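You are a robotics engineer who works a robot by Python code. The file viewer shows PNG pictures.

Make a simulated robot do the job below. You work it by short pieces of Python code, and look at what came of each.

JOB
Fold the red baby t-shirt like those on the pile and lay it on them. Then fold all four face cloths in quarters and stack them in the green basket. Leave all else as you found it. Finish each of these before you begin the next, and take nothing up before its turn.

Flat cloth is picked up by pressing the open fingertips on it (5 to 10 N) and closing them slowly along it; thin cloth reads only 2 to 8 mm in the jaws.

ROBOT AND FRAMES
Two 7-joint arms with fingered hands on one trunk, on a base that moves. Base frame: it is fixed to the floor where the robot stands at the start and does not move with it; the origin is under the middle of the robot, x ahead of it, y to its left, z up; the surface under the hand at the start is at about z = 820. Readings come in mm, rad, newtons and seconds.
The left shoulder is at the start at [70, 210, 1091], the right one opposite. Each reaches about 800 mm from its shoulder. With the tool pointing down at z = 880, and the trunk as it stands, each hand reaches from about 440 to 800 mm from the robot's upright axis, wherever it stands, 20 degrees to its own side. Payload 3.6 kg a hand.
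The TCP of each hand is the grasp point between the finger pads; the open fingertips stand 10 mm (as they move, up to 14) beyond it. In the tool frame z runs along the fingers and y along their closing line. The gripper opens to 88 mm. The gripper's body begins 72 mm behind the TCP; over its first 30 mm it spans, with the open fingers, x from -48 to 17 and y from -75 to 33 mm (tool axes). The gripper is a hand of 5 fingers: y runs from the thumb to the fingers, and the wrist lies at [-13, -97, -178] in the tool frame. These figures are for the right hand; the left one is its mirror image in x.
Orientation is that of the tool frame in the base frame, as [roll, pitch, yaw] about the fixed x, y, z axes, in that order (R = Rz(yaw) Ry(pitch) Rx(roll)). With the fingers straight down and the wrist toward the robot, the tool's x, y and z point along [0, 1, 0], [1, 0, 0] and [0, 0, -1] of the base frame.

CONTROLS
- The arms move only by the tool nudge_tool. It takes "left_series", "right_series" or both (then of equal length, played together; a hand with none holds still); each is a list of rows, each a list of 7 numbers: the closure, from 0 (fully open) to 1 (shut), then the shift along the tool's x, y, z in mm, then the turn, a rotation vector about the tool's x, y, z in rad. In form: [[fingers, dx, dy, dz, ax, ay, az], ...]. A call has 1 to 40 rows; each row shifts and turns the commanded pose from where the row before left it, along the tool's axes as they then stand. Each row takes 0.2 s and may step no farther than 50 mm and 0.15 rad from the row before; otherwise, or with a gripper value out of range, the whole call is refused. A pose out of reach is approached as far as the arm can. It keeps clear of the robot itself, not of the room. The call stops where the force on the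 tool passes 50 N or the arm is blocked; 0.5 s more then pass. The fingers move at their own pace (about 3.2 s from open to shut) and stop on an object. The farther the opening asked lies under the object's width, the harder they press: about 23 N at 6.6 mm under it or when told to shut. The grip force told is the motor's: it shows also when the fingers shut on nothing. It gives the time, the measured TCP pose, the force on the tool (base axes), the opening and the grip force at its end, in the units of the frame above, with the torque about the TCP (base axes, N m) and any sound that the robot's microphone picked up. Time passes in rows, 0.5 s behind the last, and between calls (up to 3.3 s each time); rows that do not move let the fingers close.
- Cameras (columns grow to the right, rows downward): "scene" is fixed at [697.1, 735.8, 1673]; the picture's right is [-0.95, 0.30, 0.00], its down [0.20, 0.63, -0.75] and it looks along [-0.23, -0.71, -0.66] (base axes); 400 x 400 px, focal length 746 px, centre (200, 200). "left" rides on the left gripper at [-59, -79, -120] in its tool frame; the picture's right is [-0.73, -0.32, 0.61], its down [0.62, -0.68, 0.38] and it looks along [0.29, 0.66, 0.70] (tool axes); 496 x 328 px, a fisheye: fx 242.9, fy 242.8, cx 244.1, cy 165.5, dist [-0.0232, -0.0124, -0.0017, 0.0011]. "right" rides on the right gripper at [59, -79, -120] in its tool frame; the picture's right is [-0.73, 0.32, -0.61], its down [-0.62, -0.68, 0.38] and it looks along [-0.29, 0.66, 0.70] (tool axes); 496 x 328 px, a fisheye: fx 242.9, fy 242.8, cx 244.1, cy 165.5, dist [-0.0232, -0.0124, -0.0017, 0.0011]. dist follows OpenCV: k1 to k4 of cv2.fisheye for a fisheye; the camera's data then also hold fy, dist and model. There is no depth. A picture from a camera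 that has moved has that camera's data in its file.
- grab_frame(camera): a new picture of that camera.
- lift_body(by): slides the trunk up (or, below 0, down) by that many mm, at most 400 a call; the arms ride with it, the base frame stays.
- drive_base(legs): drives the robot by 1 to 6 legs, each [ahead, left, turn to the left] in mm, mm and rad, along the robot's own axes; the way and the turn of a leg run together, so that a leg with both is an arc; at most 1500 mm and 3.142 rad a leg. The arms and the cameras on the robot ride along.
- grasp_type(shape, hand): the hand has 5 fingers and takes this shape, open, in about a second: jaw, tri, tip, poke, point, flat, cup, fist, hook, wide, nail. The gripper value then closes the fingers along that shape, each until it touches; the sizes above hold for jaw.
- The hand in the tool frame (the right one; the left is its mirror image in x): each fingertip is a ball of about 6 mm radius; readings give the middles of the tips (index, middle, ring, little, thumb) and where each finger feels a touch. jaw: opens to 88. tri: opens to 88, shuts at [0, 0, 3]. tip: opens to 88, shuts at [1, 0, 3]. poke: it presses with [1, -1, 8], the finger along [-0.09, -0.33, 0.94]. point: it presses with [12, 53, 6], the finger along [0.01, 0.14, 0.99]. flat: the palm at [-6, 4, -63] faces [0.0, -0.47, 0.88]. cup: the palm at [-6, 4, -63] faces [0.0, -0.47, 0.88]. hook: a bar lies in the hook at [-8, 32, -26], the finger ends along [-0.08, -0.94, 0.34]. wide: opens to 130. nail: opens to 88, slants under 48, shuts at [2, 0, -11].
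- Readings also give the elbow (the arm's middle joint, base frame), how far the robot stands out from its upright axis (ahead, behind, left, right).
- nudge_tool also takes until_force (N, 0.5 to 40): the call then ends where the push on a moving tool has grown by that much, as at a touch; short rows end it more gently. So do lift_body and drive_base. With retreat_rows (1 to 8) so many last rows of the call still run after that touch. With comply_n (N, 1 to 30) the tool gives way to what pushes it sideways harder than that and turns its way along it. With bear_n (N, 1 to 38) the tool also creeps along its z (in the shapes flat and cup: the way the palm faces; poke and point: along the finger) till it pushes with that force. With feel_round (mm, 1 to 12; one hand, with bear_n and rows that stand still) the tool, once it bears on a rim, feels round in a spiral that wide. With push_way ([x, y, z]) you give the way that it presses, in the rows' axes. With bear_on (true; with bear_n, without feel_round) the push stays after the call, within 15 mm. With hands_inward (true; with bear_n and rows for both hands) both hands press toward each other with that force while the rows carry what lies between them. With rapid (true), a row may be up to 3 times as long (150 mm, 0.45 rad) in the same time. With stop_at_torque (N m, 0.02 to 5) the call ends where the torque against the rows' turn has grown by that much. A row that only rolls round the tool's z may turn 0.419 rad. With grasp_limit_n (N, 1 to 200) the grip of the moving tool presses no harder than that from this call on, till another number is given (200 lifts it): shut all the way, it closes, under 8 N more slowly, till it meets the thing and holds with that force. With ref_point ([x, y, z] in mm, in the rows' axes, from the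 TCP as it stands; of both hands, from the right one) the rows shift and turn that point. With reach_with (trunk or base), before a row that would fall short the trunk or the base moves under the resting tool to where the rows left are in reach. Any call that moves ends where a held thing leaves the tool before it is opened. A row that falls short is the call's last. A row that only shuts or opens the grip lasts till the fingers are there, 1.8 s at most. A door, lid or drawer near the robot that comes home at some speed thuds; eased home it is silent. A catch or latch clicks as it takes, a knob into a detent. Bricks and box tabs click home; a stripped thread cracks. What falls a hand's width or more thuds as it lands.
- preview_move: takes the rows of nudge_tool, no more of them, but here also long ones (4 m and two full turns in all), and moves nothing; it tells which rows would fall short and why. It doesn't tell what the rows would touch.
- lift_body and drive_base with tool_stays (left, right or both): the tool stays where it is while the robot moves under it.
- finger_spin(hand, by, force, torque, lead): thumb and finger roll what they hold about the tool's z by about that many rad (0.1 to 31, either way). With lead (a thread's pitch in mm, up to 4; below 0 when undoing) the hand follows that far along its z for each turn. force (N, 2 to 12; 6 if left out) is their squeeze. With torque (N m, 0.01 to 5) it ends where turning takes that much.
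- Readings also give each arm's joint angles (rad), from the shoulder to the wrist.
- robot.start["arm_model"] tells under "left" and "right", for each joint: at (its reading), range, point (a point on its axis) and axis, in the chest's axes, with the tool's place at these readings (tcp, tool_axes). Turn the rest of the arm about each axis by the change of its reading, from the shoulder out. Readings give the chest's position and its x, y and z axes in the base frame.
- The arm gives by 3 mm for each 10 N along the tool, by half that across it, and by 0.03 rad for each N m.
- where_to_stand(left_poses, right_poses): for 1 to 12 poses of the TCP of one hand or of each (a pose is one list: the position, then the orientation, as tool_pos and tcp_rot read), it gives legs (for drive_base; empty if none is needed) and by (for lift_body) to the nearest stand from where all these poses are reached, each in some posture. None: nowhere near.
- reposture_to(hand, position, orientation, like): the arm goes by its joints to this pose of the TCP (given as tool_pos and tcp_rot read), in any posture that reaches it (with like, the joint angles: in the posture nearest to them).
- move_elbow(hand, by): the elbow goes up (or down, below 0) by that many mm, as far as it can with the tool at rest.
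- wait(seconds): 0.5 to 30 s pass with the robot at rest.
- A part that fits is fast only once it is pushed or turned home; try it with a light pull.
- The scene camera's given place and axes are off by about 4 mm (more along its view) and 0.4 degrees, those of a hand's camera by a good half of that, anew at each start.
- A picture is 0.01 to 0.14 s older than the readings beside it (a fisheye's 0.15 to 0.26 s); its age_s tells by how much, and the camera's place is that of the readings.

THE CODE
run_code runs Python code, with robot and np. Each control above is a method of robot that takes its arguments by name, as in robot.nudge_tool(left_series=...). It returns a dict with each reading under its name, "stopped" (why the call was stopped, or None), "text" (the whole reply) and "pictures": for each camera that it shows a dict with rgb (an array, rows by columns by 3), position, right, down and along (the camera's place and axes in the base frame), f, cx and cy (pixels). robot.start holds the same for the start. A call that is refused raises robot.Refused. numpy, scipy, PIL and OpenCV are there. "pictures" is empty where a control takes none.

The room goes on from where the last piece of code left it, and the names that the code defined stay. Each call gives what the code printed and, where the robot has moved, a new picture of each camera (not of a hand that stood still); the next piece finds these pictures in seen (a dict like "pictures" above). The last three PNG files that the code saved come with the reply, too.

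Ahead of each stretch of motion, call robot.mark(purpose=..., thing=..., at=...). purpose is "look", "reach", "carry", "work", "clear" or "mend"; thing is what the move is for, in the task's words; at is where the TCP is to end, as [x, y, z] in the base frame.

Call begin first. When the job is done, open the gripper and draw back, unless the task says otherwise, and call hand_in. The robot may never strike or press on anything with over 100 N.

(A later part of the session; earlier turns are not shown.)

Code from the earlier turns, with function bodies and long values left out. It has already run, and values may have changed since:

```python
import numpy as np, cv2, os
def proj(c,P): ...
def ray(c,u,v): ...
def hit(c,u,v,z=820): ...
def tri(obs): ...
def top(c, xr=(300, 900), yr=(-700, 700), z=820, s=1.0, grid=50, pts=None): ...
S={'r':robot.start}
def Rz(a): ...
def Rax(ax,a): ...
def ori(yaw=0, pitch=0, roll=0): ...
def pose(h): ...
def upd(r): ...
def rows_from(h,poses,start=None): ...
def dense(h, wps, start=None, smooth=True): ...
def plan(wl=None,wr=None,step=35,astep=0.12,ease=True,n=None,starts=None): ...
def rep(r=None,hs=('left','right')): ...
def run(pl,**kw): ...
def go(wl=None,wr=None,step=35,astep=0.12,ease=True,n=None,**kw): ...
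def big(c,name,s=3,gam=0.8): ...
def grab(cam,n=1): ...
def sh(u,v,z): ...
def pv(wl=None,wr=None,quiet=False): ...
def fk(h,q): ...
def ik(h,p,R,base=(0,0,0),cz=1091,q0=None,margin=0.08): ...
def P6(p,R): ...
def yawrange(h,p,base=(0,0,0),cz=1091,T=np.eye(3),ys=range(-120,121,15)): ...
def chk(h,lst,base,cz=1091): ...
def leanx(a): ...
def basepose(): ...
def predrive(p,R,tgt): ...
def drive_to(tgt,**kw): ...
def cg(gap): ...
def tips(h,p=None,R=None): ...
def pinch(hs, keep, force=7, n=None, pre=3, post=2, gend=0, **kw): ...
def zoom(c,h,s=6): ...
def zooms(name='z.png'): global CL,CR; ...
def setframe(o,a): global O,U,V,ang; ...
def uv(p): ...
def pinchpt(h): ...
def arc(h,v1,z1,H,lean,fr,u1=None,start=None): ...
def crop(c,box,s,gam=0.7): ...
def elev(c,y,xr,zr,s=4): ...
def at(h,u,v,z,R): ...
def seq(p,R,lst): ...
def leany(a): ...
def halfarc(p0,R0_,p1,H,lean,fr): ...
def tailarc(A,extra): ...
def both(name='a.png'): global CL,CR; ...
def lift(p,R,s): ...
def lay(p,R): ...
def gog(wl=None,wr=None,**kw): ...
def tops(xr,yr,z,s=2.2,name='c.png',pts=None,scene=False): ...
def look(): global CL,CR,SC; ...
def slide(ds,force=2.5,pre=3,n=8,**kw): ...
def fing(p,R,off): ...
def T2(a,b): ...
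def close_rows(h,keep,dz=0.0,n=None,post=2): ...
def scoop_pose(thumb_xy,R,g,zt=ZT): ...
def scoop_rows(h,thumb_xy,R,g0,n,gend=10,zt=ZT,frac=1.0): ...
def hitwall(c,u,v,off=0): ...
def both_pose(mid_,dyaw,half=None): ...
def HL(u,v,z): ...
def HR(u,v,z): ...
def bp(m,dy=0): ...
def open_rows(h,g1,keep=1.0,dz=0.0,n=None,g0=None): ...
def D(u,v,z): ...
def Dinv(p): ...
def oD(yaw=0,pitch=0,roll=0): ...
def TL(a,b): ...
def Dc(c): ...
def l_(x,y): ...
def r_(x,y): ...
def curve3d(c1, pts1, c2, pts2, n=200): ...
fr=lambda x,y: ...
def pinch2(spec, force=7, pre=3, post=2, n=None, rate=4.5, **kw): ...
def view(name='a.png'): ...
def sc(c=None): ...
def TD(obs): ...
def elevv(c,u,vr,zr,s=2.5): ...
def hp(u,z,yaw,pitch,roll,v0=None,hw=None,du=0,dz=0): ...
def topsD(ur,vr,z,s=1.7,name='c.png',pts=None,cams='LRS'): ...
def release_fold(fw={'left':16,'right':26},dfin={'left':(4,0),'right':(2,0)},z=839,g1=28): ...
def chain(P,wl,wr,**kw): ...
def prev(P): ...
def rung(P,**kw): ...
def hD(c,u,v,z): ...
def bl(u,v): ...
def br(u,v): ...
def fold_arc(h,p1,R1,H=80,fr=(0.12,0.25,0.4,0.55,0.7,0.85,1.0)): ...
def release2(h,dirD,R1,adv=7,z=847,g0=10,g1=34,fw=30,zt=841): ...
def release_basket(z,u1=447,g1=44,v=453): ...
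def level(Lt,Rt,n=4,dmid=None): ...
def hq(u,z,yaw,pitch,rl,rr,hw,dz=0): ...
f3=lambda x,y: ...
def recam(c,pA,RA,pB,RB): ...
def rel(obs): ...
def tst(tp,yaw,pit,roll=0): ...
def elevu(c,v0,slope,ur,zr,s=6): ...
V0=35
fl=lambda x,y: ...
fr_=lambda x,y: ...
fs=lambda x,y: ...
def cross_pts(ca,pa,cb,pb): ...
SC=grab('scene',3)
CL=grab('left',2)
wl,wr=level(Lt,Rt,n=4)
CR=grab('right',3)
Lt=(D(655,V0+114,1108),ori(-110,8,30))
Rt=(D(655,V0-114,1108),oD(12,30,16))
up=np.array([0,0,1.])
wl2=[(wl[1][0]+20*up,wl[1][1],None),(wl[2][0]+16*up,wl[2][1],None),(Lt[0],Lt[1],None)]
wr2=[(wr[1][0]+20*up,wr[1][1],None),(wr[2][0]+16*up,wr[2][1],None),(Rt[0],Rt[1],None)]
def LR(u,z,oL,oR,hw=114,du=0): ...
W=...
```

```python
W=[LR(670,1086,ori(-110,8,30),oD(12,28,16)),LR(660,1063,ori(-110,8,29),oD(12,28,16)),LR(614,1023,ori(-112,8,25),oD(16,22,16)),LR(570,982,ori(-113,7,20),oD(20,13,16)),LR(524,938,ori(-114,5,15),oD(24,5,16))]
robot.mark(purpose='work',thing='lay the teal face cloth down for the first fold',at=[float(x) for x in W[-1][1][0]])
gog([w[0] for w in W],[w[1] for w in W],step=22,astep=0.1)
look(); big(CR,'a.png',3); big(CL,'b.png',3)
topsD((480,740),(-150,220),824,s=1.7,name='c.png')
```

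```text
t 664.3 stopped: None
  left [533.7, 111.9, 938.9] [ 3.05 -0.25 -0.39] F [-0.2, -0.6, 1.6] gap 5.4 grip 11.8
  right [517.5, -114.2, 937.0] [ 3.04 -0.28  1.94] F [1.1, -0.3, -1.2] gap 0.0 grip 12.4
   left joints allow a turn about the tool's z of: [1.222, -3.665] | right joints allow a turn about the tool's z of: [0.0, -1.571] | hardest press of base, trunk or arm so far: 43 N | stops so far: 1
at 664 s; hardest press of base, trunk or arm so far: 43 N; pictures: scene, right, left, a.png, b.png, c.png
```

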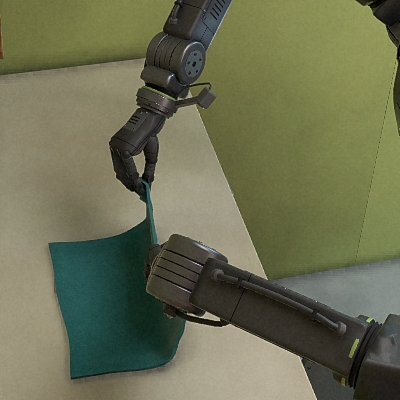

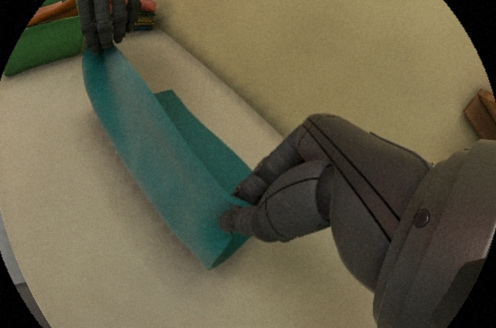

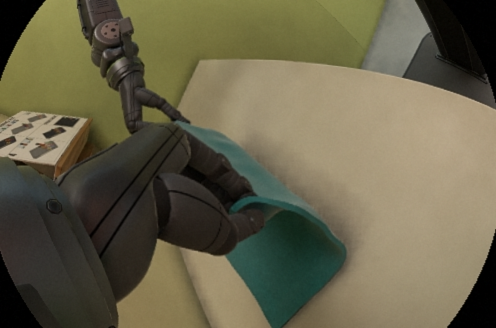

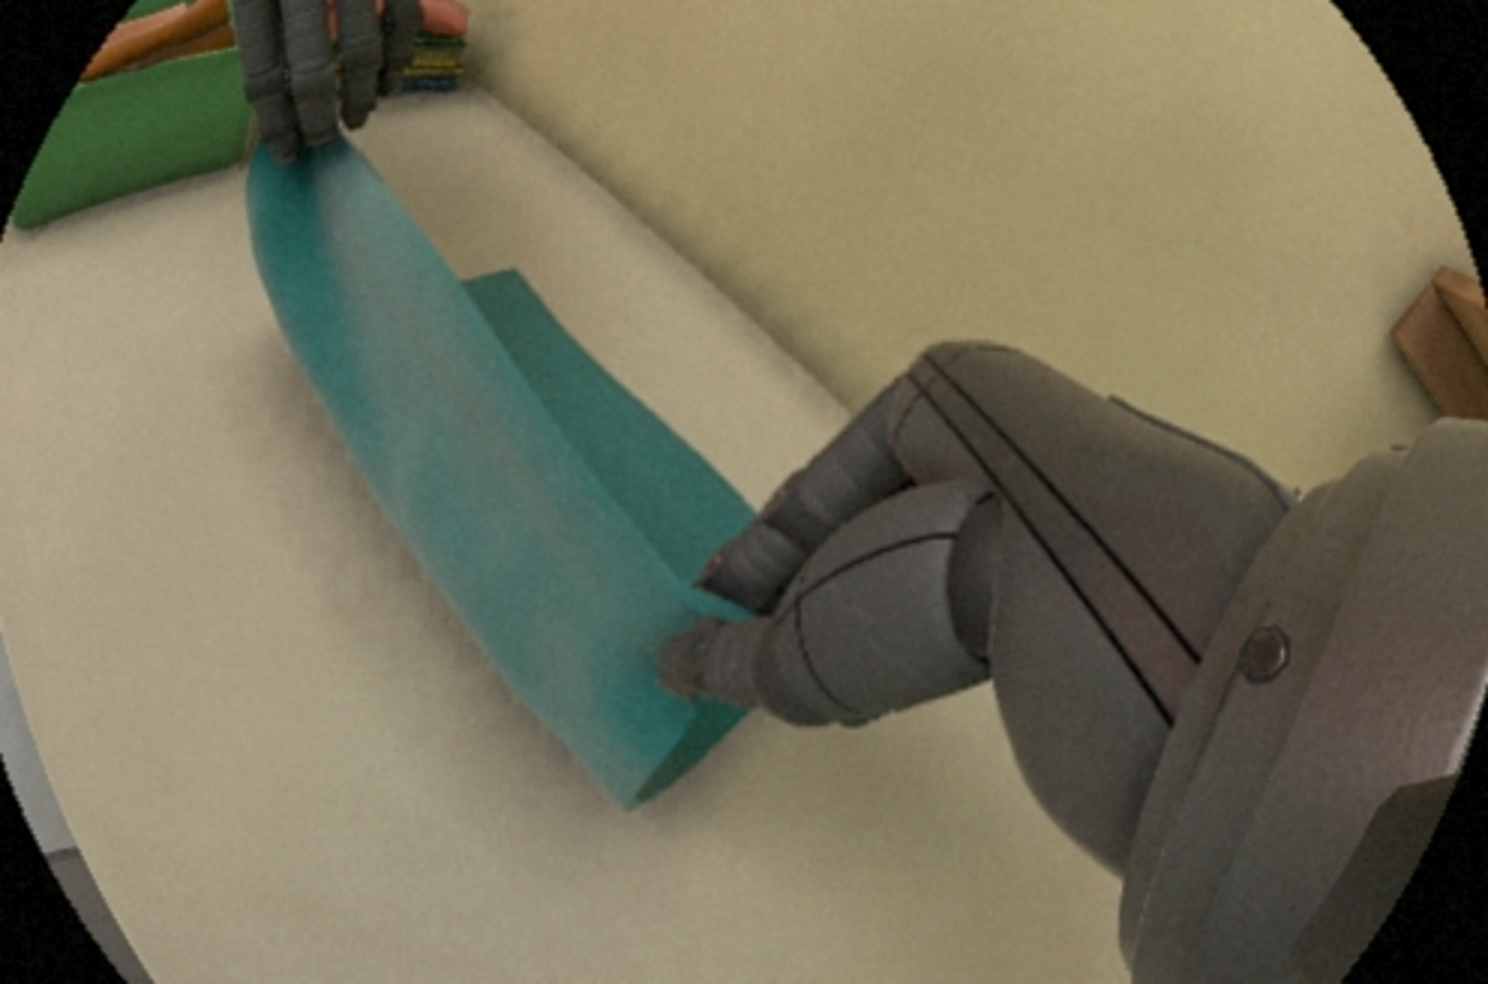

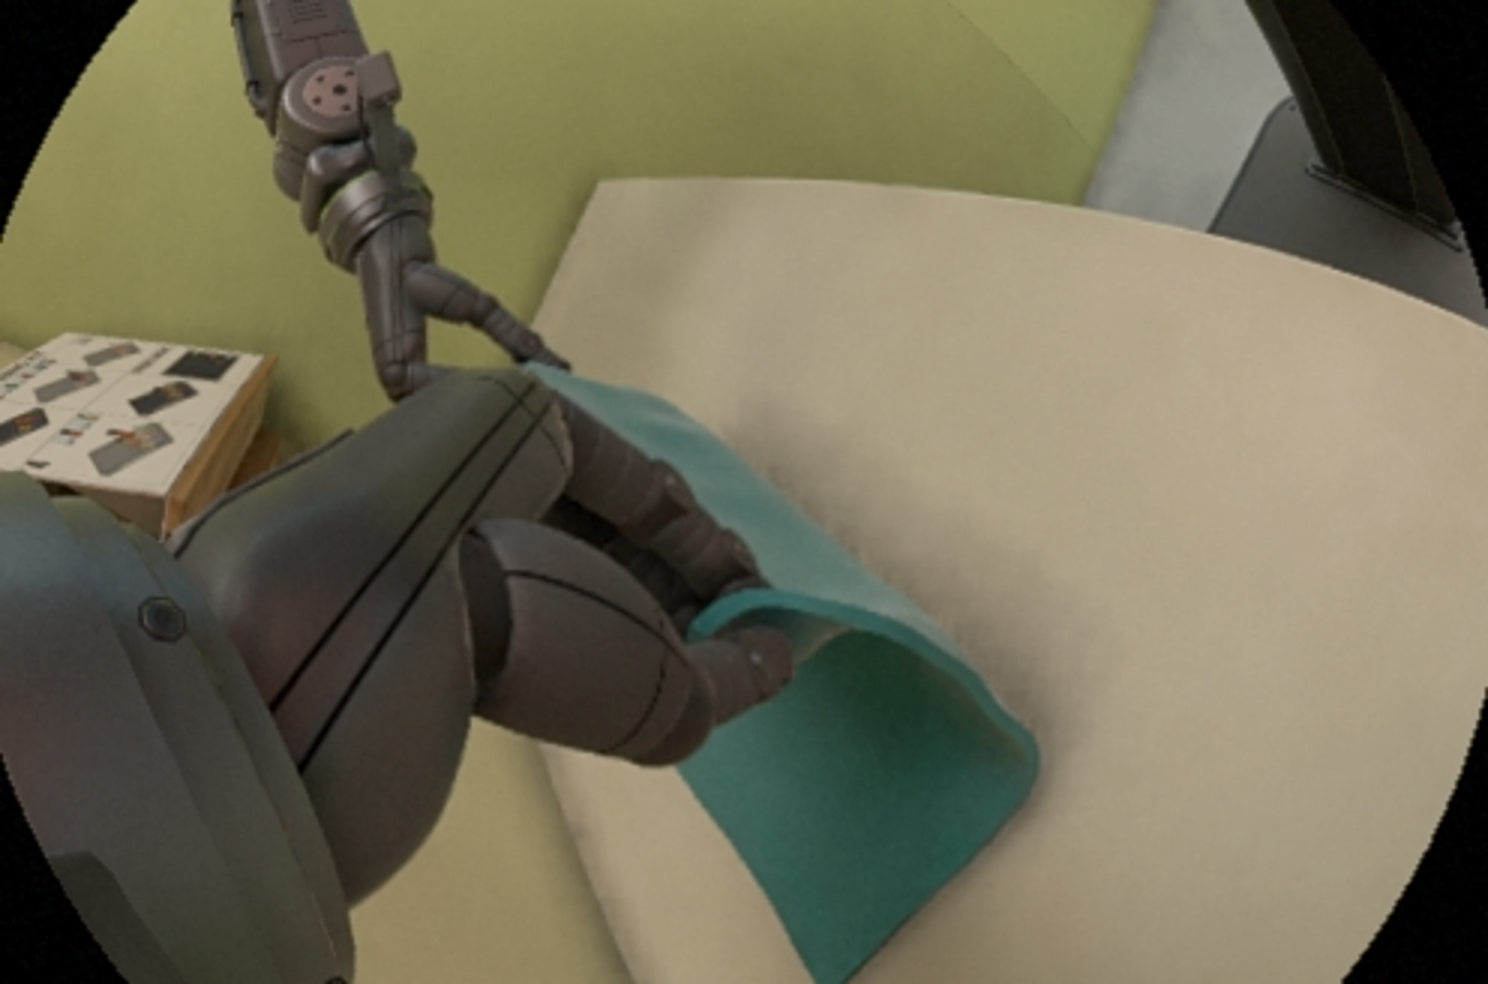

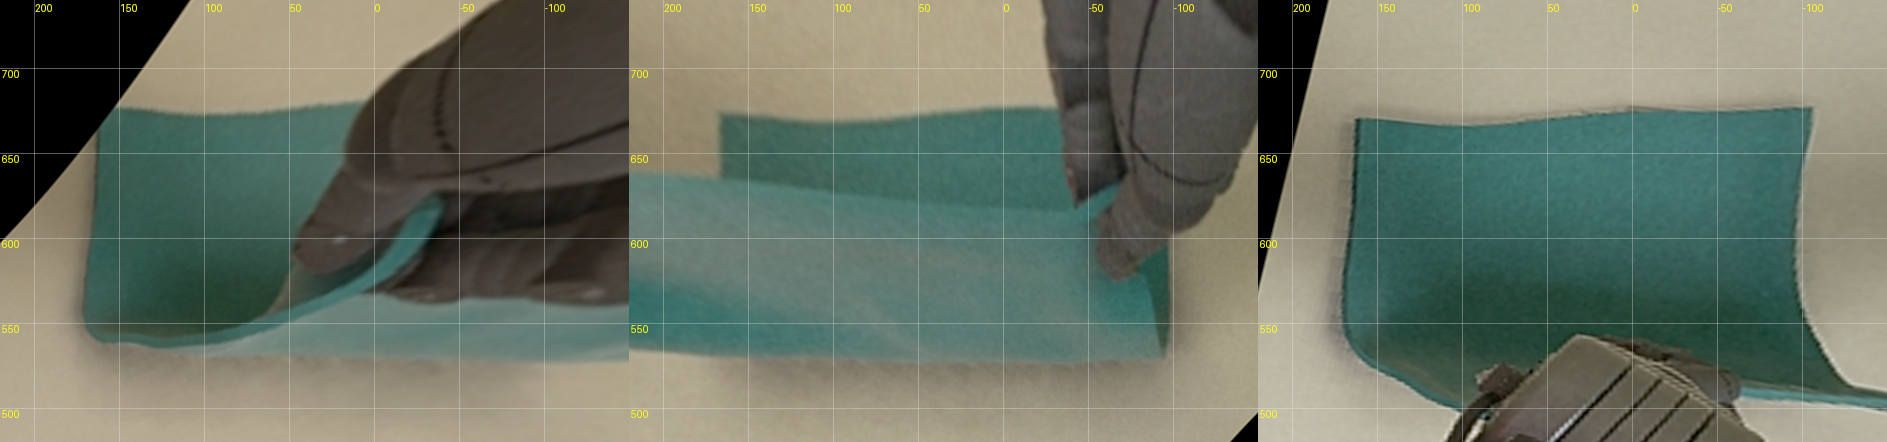

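```python
def W2(uL,vL,uR,vR,z,oL,oR,zL=None): return (D(uL,vL,z if zL is None else zL),oL,None),(D(uR,vR,z),oR,None)
for pf,yf,rf in [(5,-118,10),(15,-120,10),(22,-120,10),(22,-125,5),(15,-128,10)]:
    W=[W2(560,148,560,-80,934,ori(-115,5,15),oD(20,2,16)),W2(600,147,600,-82,914,ori(-116,(5+pf)/2,15),oD(14,-2,15)),W2(631,146,632,-84,883,ori(yf,pf,rf),oD(9,-6,14),zL=881),W2(652,146,655,-85,850,ori(yf,pf,rf),oD(5,-8,13),zL=847)]
    print(pf,yf,pv([w[0] for w in W]+[(D(668,175,850),ori(yf,pf,rf),None)],[w[1] for w in W]+[W[-1][1]],quiet=True))
```

```text
5 -118 left hand would fall short: row 5 (row 5: joint 5, 6 at its end (1 is at the shoulder); short by 6.0 mm and 0.0 rad; no clear posture reaches the last pose from here; it does with the base 100.0 mm ahead and 0.0 to the left; it does with the tool turned by [0.07, -0.244, 0.052] rad about the base axes; with reach_with the robot looks for a place from which the rows are in reach)
15 -120 left hand would fall short: row 4, 5 (row 4: joint 5, 6 at its end (1 is at the shoulder); short by 31.0 mm and 0.0 rad; no clear posture reaches the last pose from here; it does with the base 100.0 mm ahead and 0.0 to the left; it does with the tool turned by [0.14, -0.471, 0.157] rad about the base axes; with reach_with the robot looks for a place from which the rows are in reach)
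22 -120 left hand would fall short: row 3, 4, 5 (row 3: joint 5, 6 at its end (1 is at the shoulder); short by 10.0 mm and 0.052 rad; no clear posture reaches the last pose from here; it does with the base 100.0 mm ahead and 0.0 to the left; it does with the tool turned by [0.157, -0.454, 0.192] rad about the base axes; with reach_with the robot looks for a place from which the rows are in reach)
22 -125 left hand would fall short: row 3, 4, 5 (row 3: joint 5, 6 at its end (1 is at the shoulder); short by 22.0 mm and 0.157 rad; no clear posture reaches the last pose from here; it does with the base 200.0 mm ahead and 0.0 to the left; it does with the tool turned by [0.105, -0.489, 0.175] rad about the base axes; with reach_with the robot looks for a place from which the rows are in reach)
15 -128 left hand would fall short: row 3, 4, 5 (row 3: joint 6 at its end (1 is at the shoulder); short by 16.0 mm and 0.087 rad; no clear posture reaches the last pose from here; it does with the base 100.0 mm ahead and 0.0 to the left; it does with the tool turned by [0.07, -0.489, 0.157] rad about the base axes; with reach_with the robot looks for a place from which the rows are in reach)
at 664 s; hardest press of base, trunk or arm so far: 43 N; pictures: scene
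```

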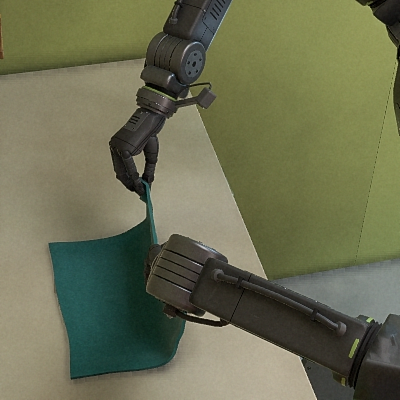

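```python
for pf,yf,rf in [(5,-112,12),(5,-118,14),(12,-112,16),(12,-106,12),(18,-104,16),(10,-118,20),(0,-122,10)]:
    W=[W2(560,148,560,-80,934,ori(-114,5,15),oD(20,2,16)),W2(600,147,600,-82,914,ori((-114+yf)/2,(5+pf)/2,15),oD(14,-2,15)),W2(631,146,632,-84,883,ori(yf,pf,rf),oD(9,-6,14),zL=881),W2(652,146,655,-85,850,ori(yf,pf,rf),oD(5,-8,13),zL=847)]
    print(pf,yf,rf,pv([w[0] for w in W]+[(D(668,172,848),ori(yf,pf,rf),None)],[w[1] for w in W]+[W[-1][1]],quiet=True)[:130])
```

```text
5 -112 12 every row is in reach
5 -118 14 every row is in reach
12 -112 16 every row is in reach
12 -106 12 every row is in reach
18 -104 16 every row is in reach
10 -118 20 every row is in reach
0 -122 10 every row is in reach
at 664 s; hardest press of base, trunk or arm so far: 43 N; pictures: scene
```

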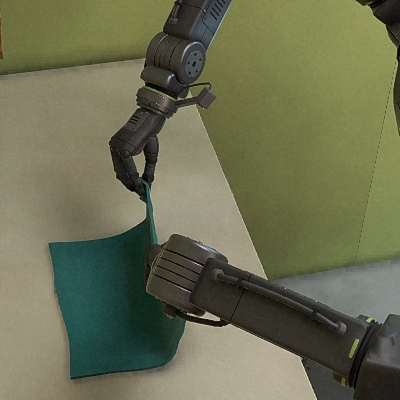

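```python
oL=ori(-116,8,16)
W=[W2(560,148,560,-80,934,ori(-114,5,15),oD(20,2,16)),W2(600,147,600,-82,914,ori(-115,6,15),oD(14,-2,15)),W2(631,146,632,-84,883,oL,oD(9,-6,14),zL=881),W2(651,145,654,-85,850,oL,oD(5,-8,13),zL=849)]
robot.mark(purpose='work',thing='first fold of the teal face cloth',at=[float(x) for x in W[-1][1][0]])
gog([w[0] for w in W],[w[1] for w in W],step=20,astep=0.1)
look(); big(CR,'a.png',3); big(CL,'b.png',3)
topsD((480,740),(-150,220),826,s=1.7,name='c.png')
```

```text
t 666.9 stopped: None
  left [659.3, 98.6, 849.0] [ 3.   -0.28 -0.42] F [-0.1, 0.1, 1.9] gap 5.4 grip 12.1
  right [646.7, -131.0, 850.5] [-3.   -0.22  1.55] F [0.3, 0.1, -0.8] gap 0.0 grip 12.2
   left joints allow a turn about the tool's z of: [0.175, -1.222] | right joints allow a turn about the tool's z of: [0.873, -0.698] | hardest press of base, trunk or arm so far: 43 N | stops so far: 1
at 667 s; hardest press of base, trunk or arm so far: 43 N; pictures: scene, right, left, a.png, b.png, c.png
```

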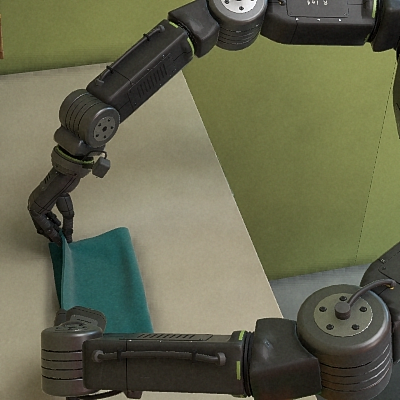

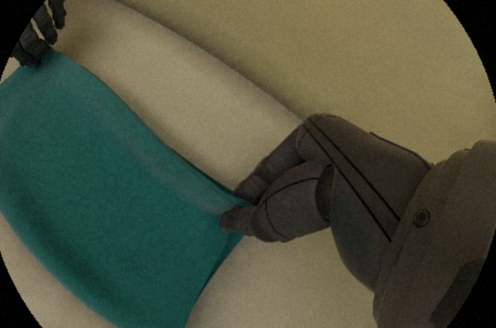

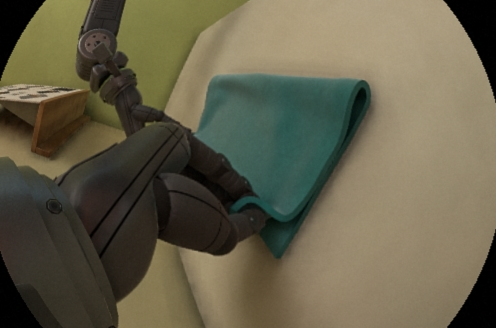

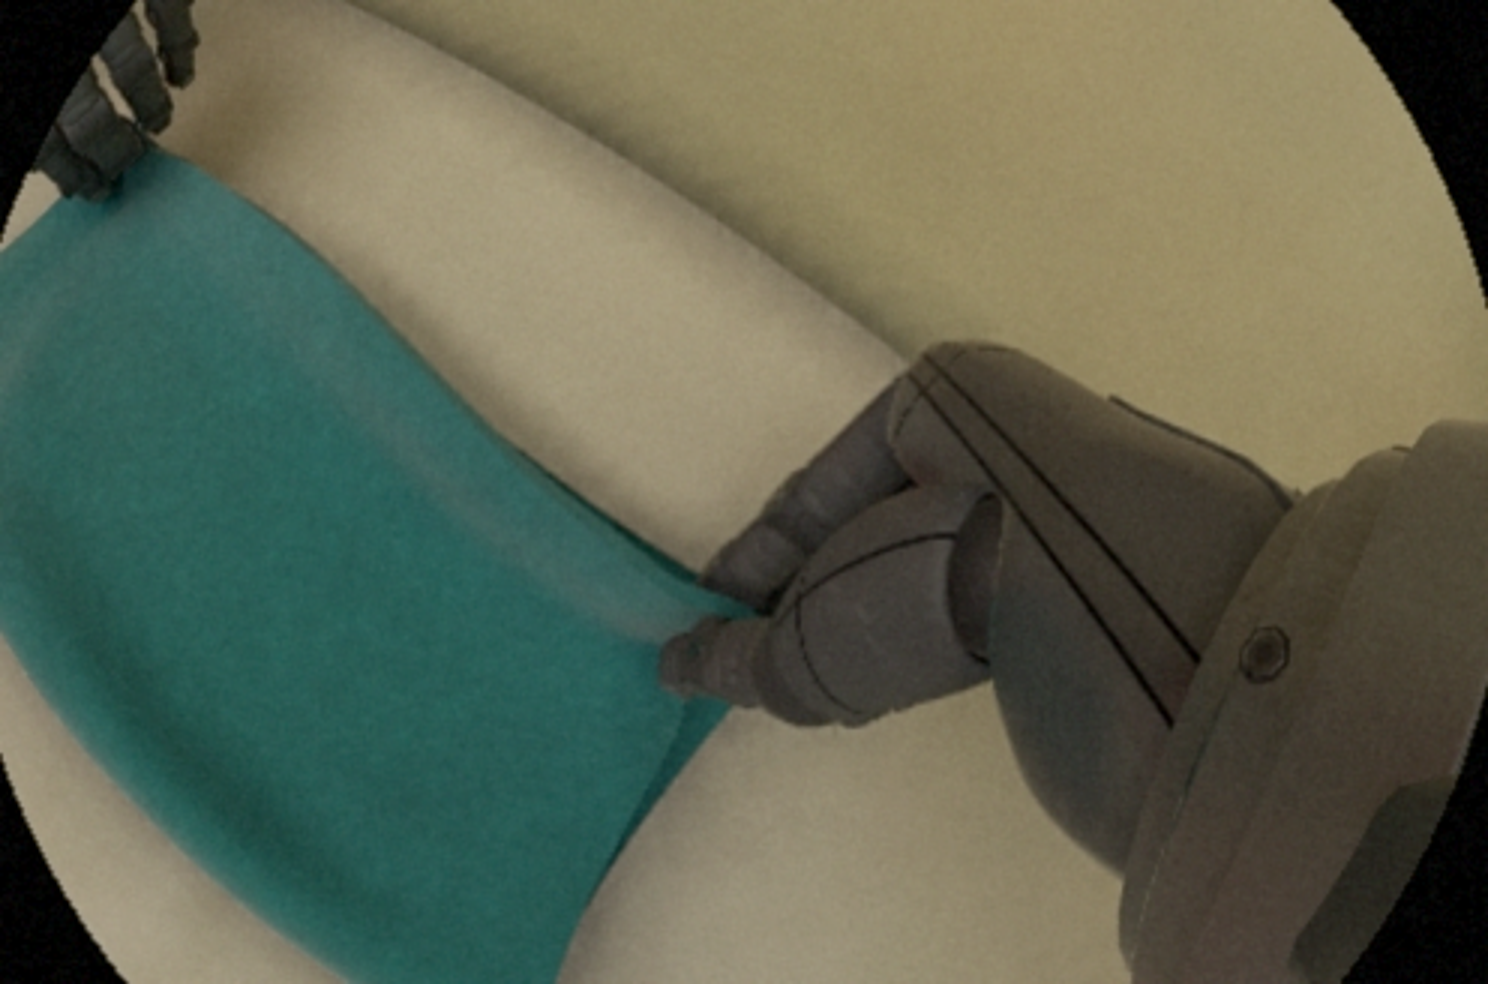

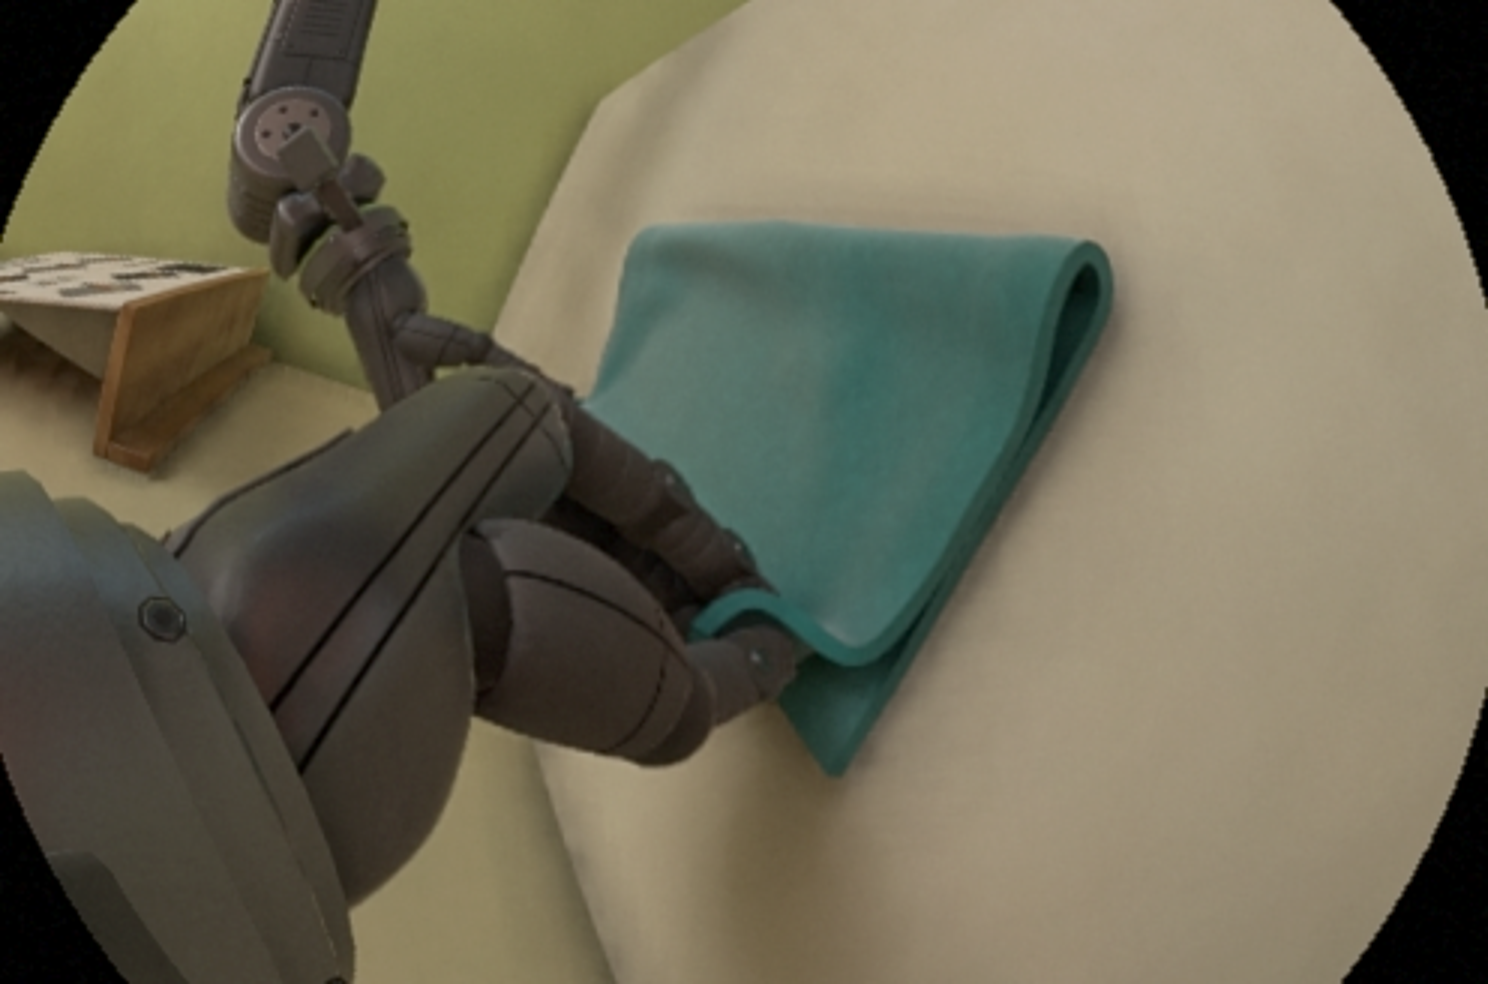

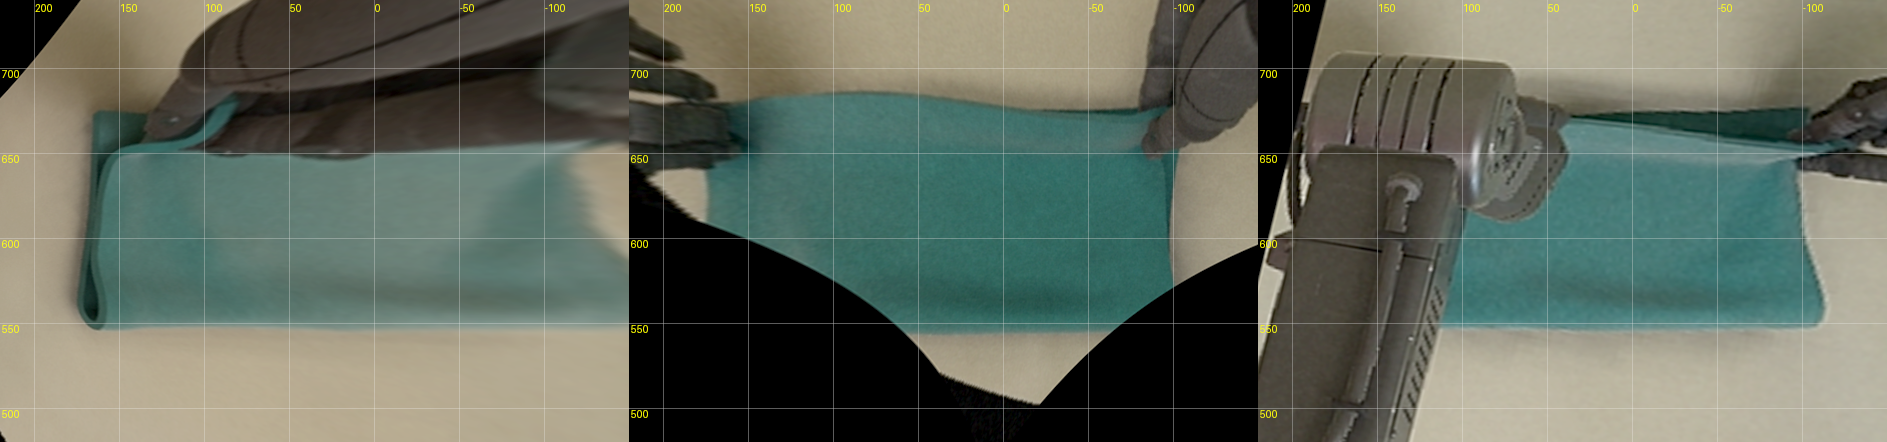

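```python
P=release_fold(fw={'left':10,'right':13},dfin={'left':(0,0),'right':(0,-1)},z=838,g1=24)
p,R=pose('left'); q=p+D(-2,0,0); q[2]=842
yh=R[:,1].copy(); yh[2]=0; yh/=np.linalg.norm(yh)
o=[((p+q)/2,R,1.0),(q,R,1.0)]
for i in range(1,6):
    g=6+(28-6)*i/5
    o.append((q-yh*(g-6)/2+np.array([0,0,0.6*i]),R,cg(g)))
q2=o[-1][0]; out=D(0.55,0.83,0)
o+=[(q2+out*6+[0,0,1],R,cg(28)),(q2+out*12+[0,0,5],R,cg(28)),(q2+out*14+[0,0,19],R,cg(28))]
P['left']=o
hov=scoop_pose(D(612,176,0)[:2],oD(-87,13),34,zt=827.5)+[0,0,42]
print(Dinv(hov))
P=chain(P,[(D(645,165,885),oD(-100,9,10),cg(32)),(hov,oD(-87,11),cg(34))],[(D(655,-130,885),oD(18,-2,8),cg(26)),(D(600,-215,925),oD(40,6),cg(30))],step=30)
robot.mark(purpose='clear',thing='teal face cloth, first fold',at=[float(x) for x in hov])
rung(P)
look(); big(CR,'a.png',3); big(CL,'b.png',3)
topsD((500,730),(-150,220),828,s=1.7,name='c.png')
```

```text
[613.14932949 154.06948687 876.62261438]
t 671.5 stopped: None
  left [622.0, 110.7, 876.9] [ 2.95  0.   -0.02] F [0.5, 0.0, 0.7] gap 33.8 grip 0.2
  right [583.0, -257.0, 924.5] [3.03 0.   2.2 ] F [0.4, 0.2, -0.4] gap 30.3 grip 0.1
   left joints allow a turn about the tool's z of: [0.524, -0.698] | right joints allow a turn about the tool's z of: [2.269, -0.873] | hardest press of base, trunk or arm so far: 43 N | stops so far: 1
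at 672 s; hardest press of base, trunk or arm so far: 43 N; pictures: scene, right, left, a.png, b.png, c.png
```

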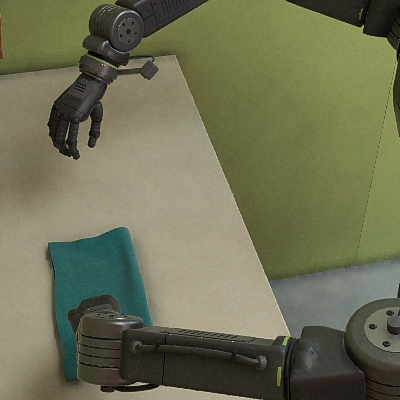

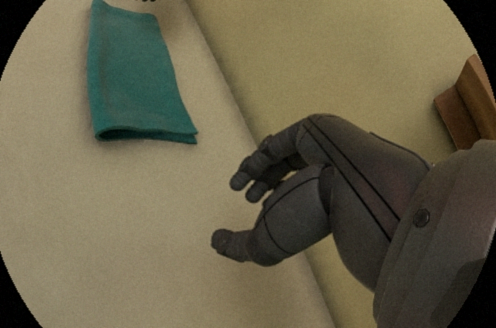

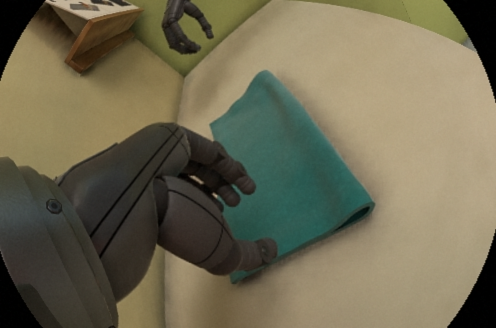

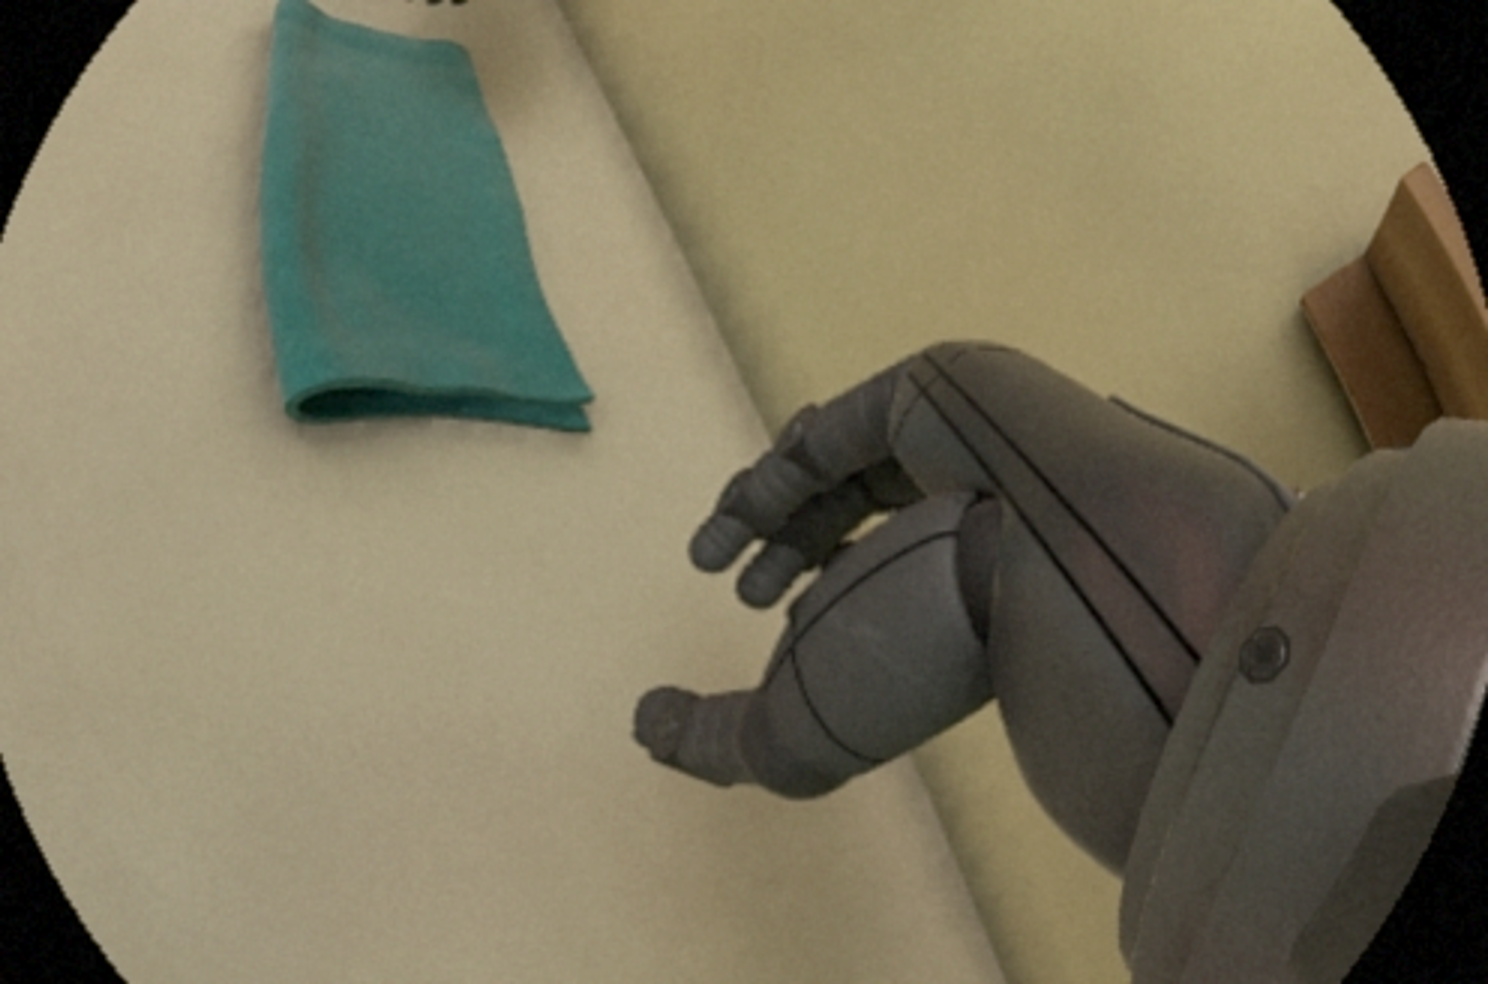

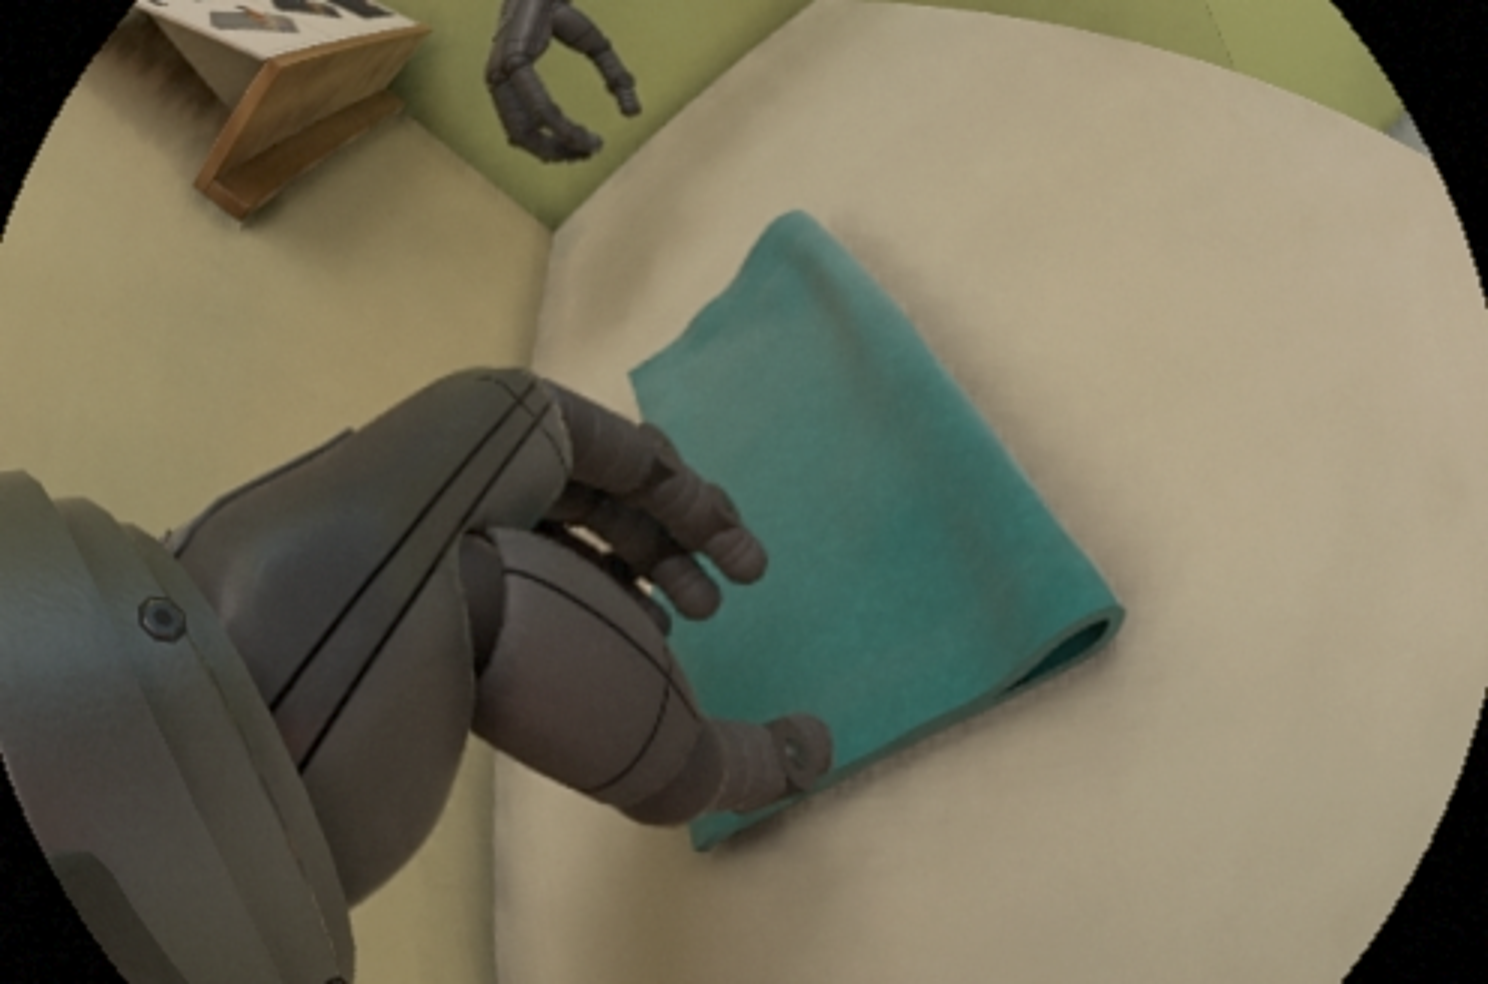

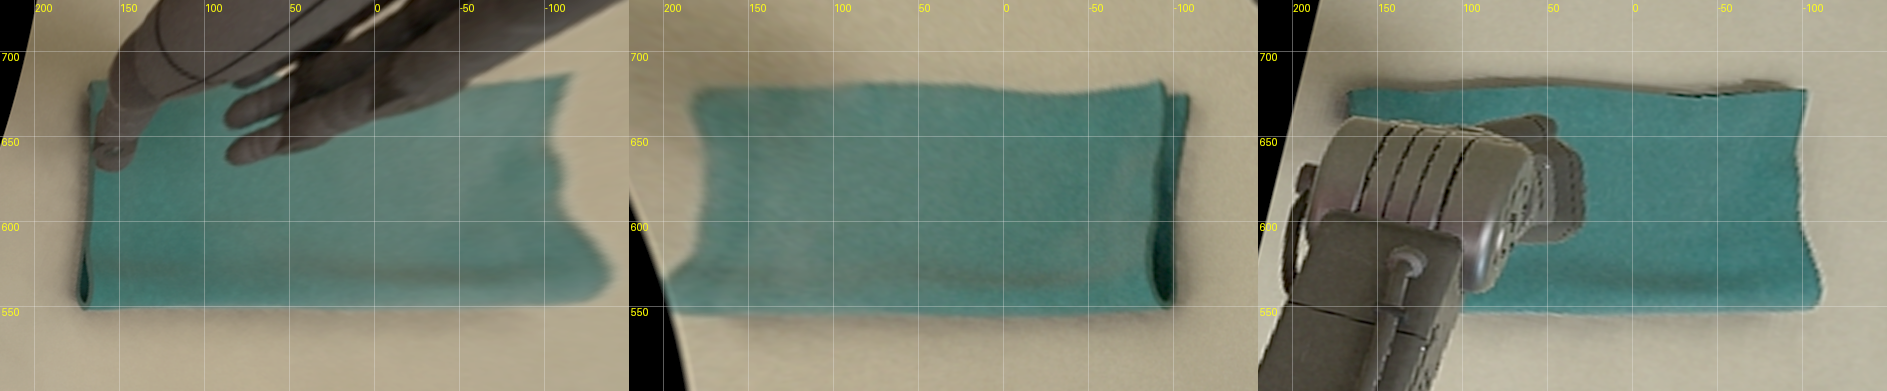

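```python
CL=grab('left',4)
topsD((535,695),(120,210),822,s=6,name='a.png',cams='L')
crop(CL,(220,180,390,300),8,0.6).save('b.png')
```

```text
at 672 s; hardest press of base, trunk or arm so far: 43 N; pictures: a.png, b.png
```

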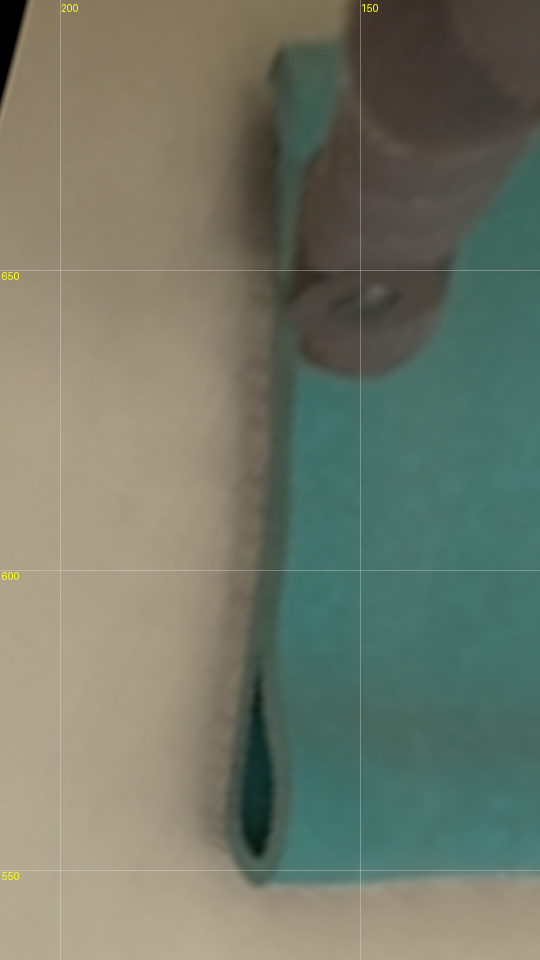

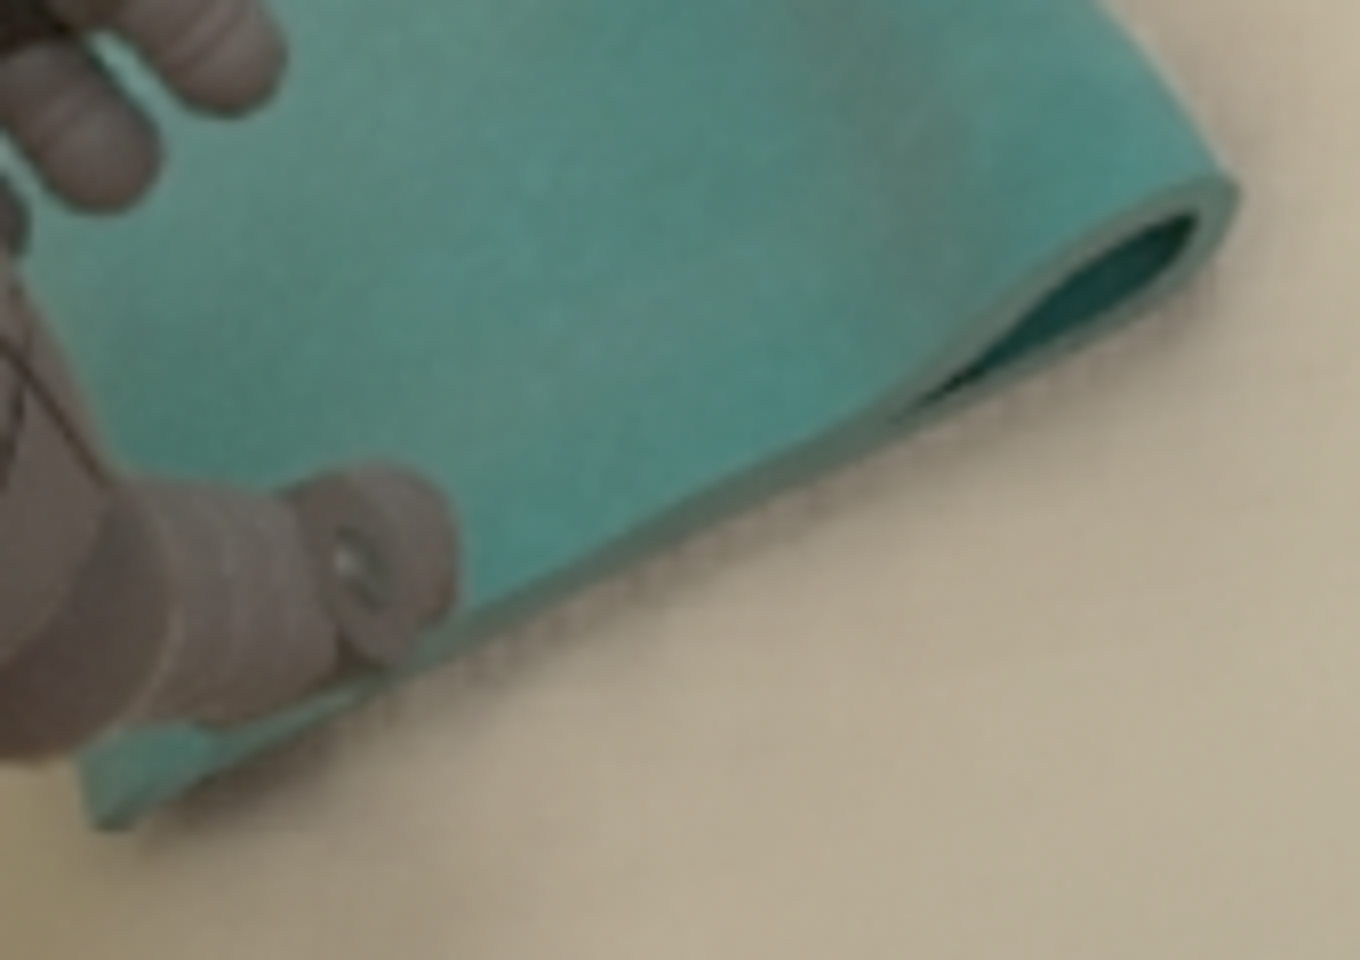

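```python
Rg=oD(-87,13); pg=scoop_pose(D(608,175.5,0)[:2],Rg,34,zt=827.5)
robot.mark(purpose='reach',thing='left end of the teal face cloth',at=[float(x) for x in pg])
gog([(pg+[0,0,14],Rg,cg(34)),(pg,Rg,cg(34))],None,step=18)
pinch2({'left':dict(keep=-0.5)},force=7,pre=2,grasp_limit_n=12)
CL=grab('left',3); CR=grab('right',2)
crop(CL,(190,130,400,300),6,0.6).save('a.png'); crop(CR,(60,0,230,160),6,0.6).save('b.png')
```

```text
t 672.7 stopped: None
  left [618.8, 110.7, 835.6] [ 2.92 -0.   -0.02] F [0.8, -0.2, 3.3] gap 34.0 grip 0.1
   left_touch: [-, -, -, -, [-3.3, -26.1, 10.0]] | left joints allow a turn about the tool's z of: [0.524, -0.698] | hardest press of base, trunk or arm so far: 43 N | stops so far: 1
t 676.8 stopped: None
  left [619.0, 114.8, 831.7] [ 2.92 -0.   -0.02] F [0.5, -2.8, 8.5] gap 11.2 grip 12.5
   left_mean force: [0.53, -3.02, 9.01] | right_mean force: [0.29, 0.3, -0.35] | left joints allow a turn about the tool's z of: [0.524, -0.698] | hardest press of base, trunk or arm so far: 43 N | stops so far: 1
left [[-5.1, 11.4, 2.6], [9.2, 10.7, 2.1], [23.1, 8.4, 1.0], [35.8, 8.1, -9.9], [1.0, -4.8, -0.1]]
at 677 s; hardest press of base, trunk or arm so far: 43 N; pictures: scene, left, a.png, b.png
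```

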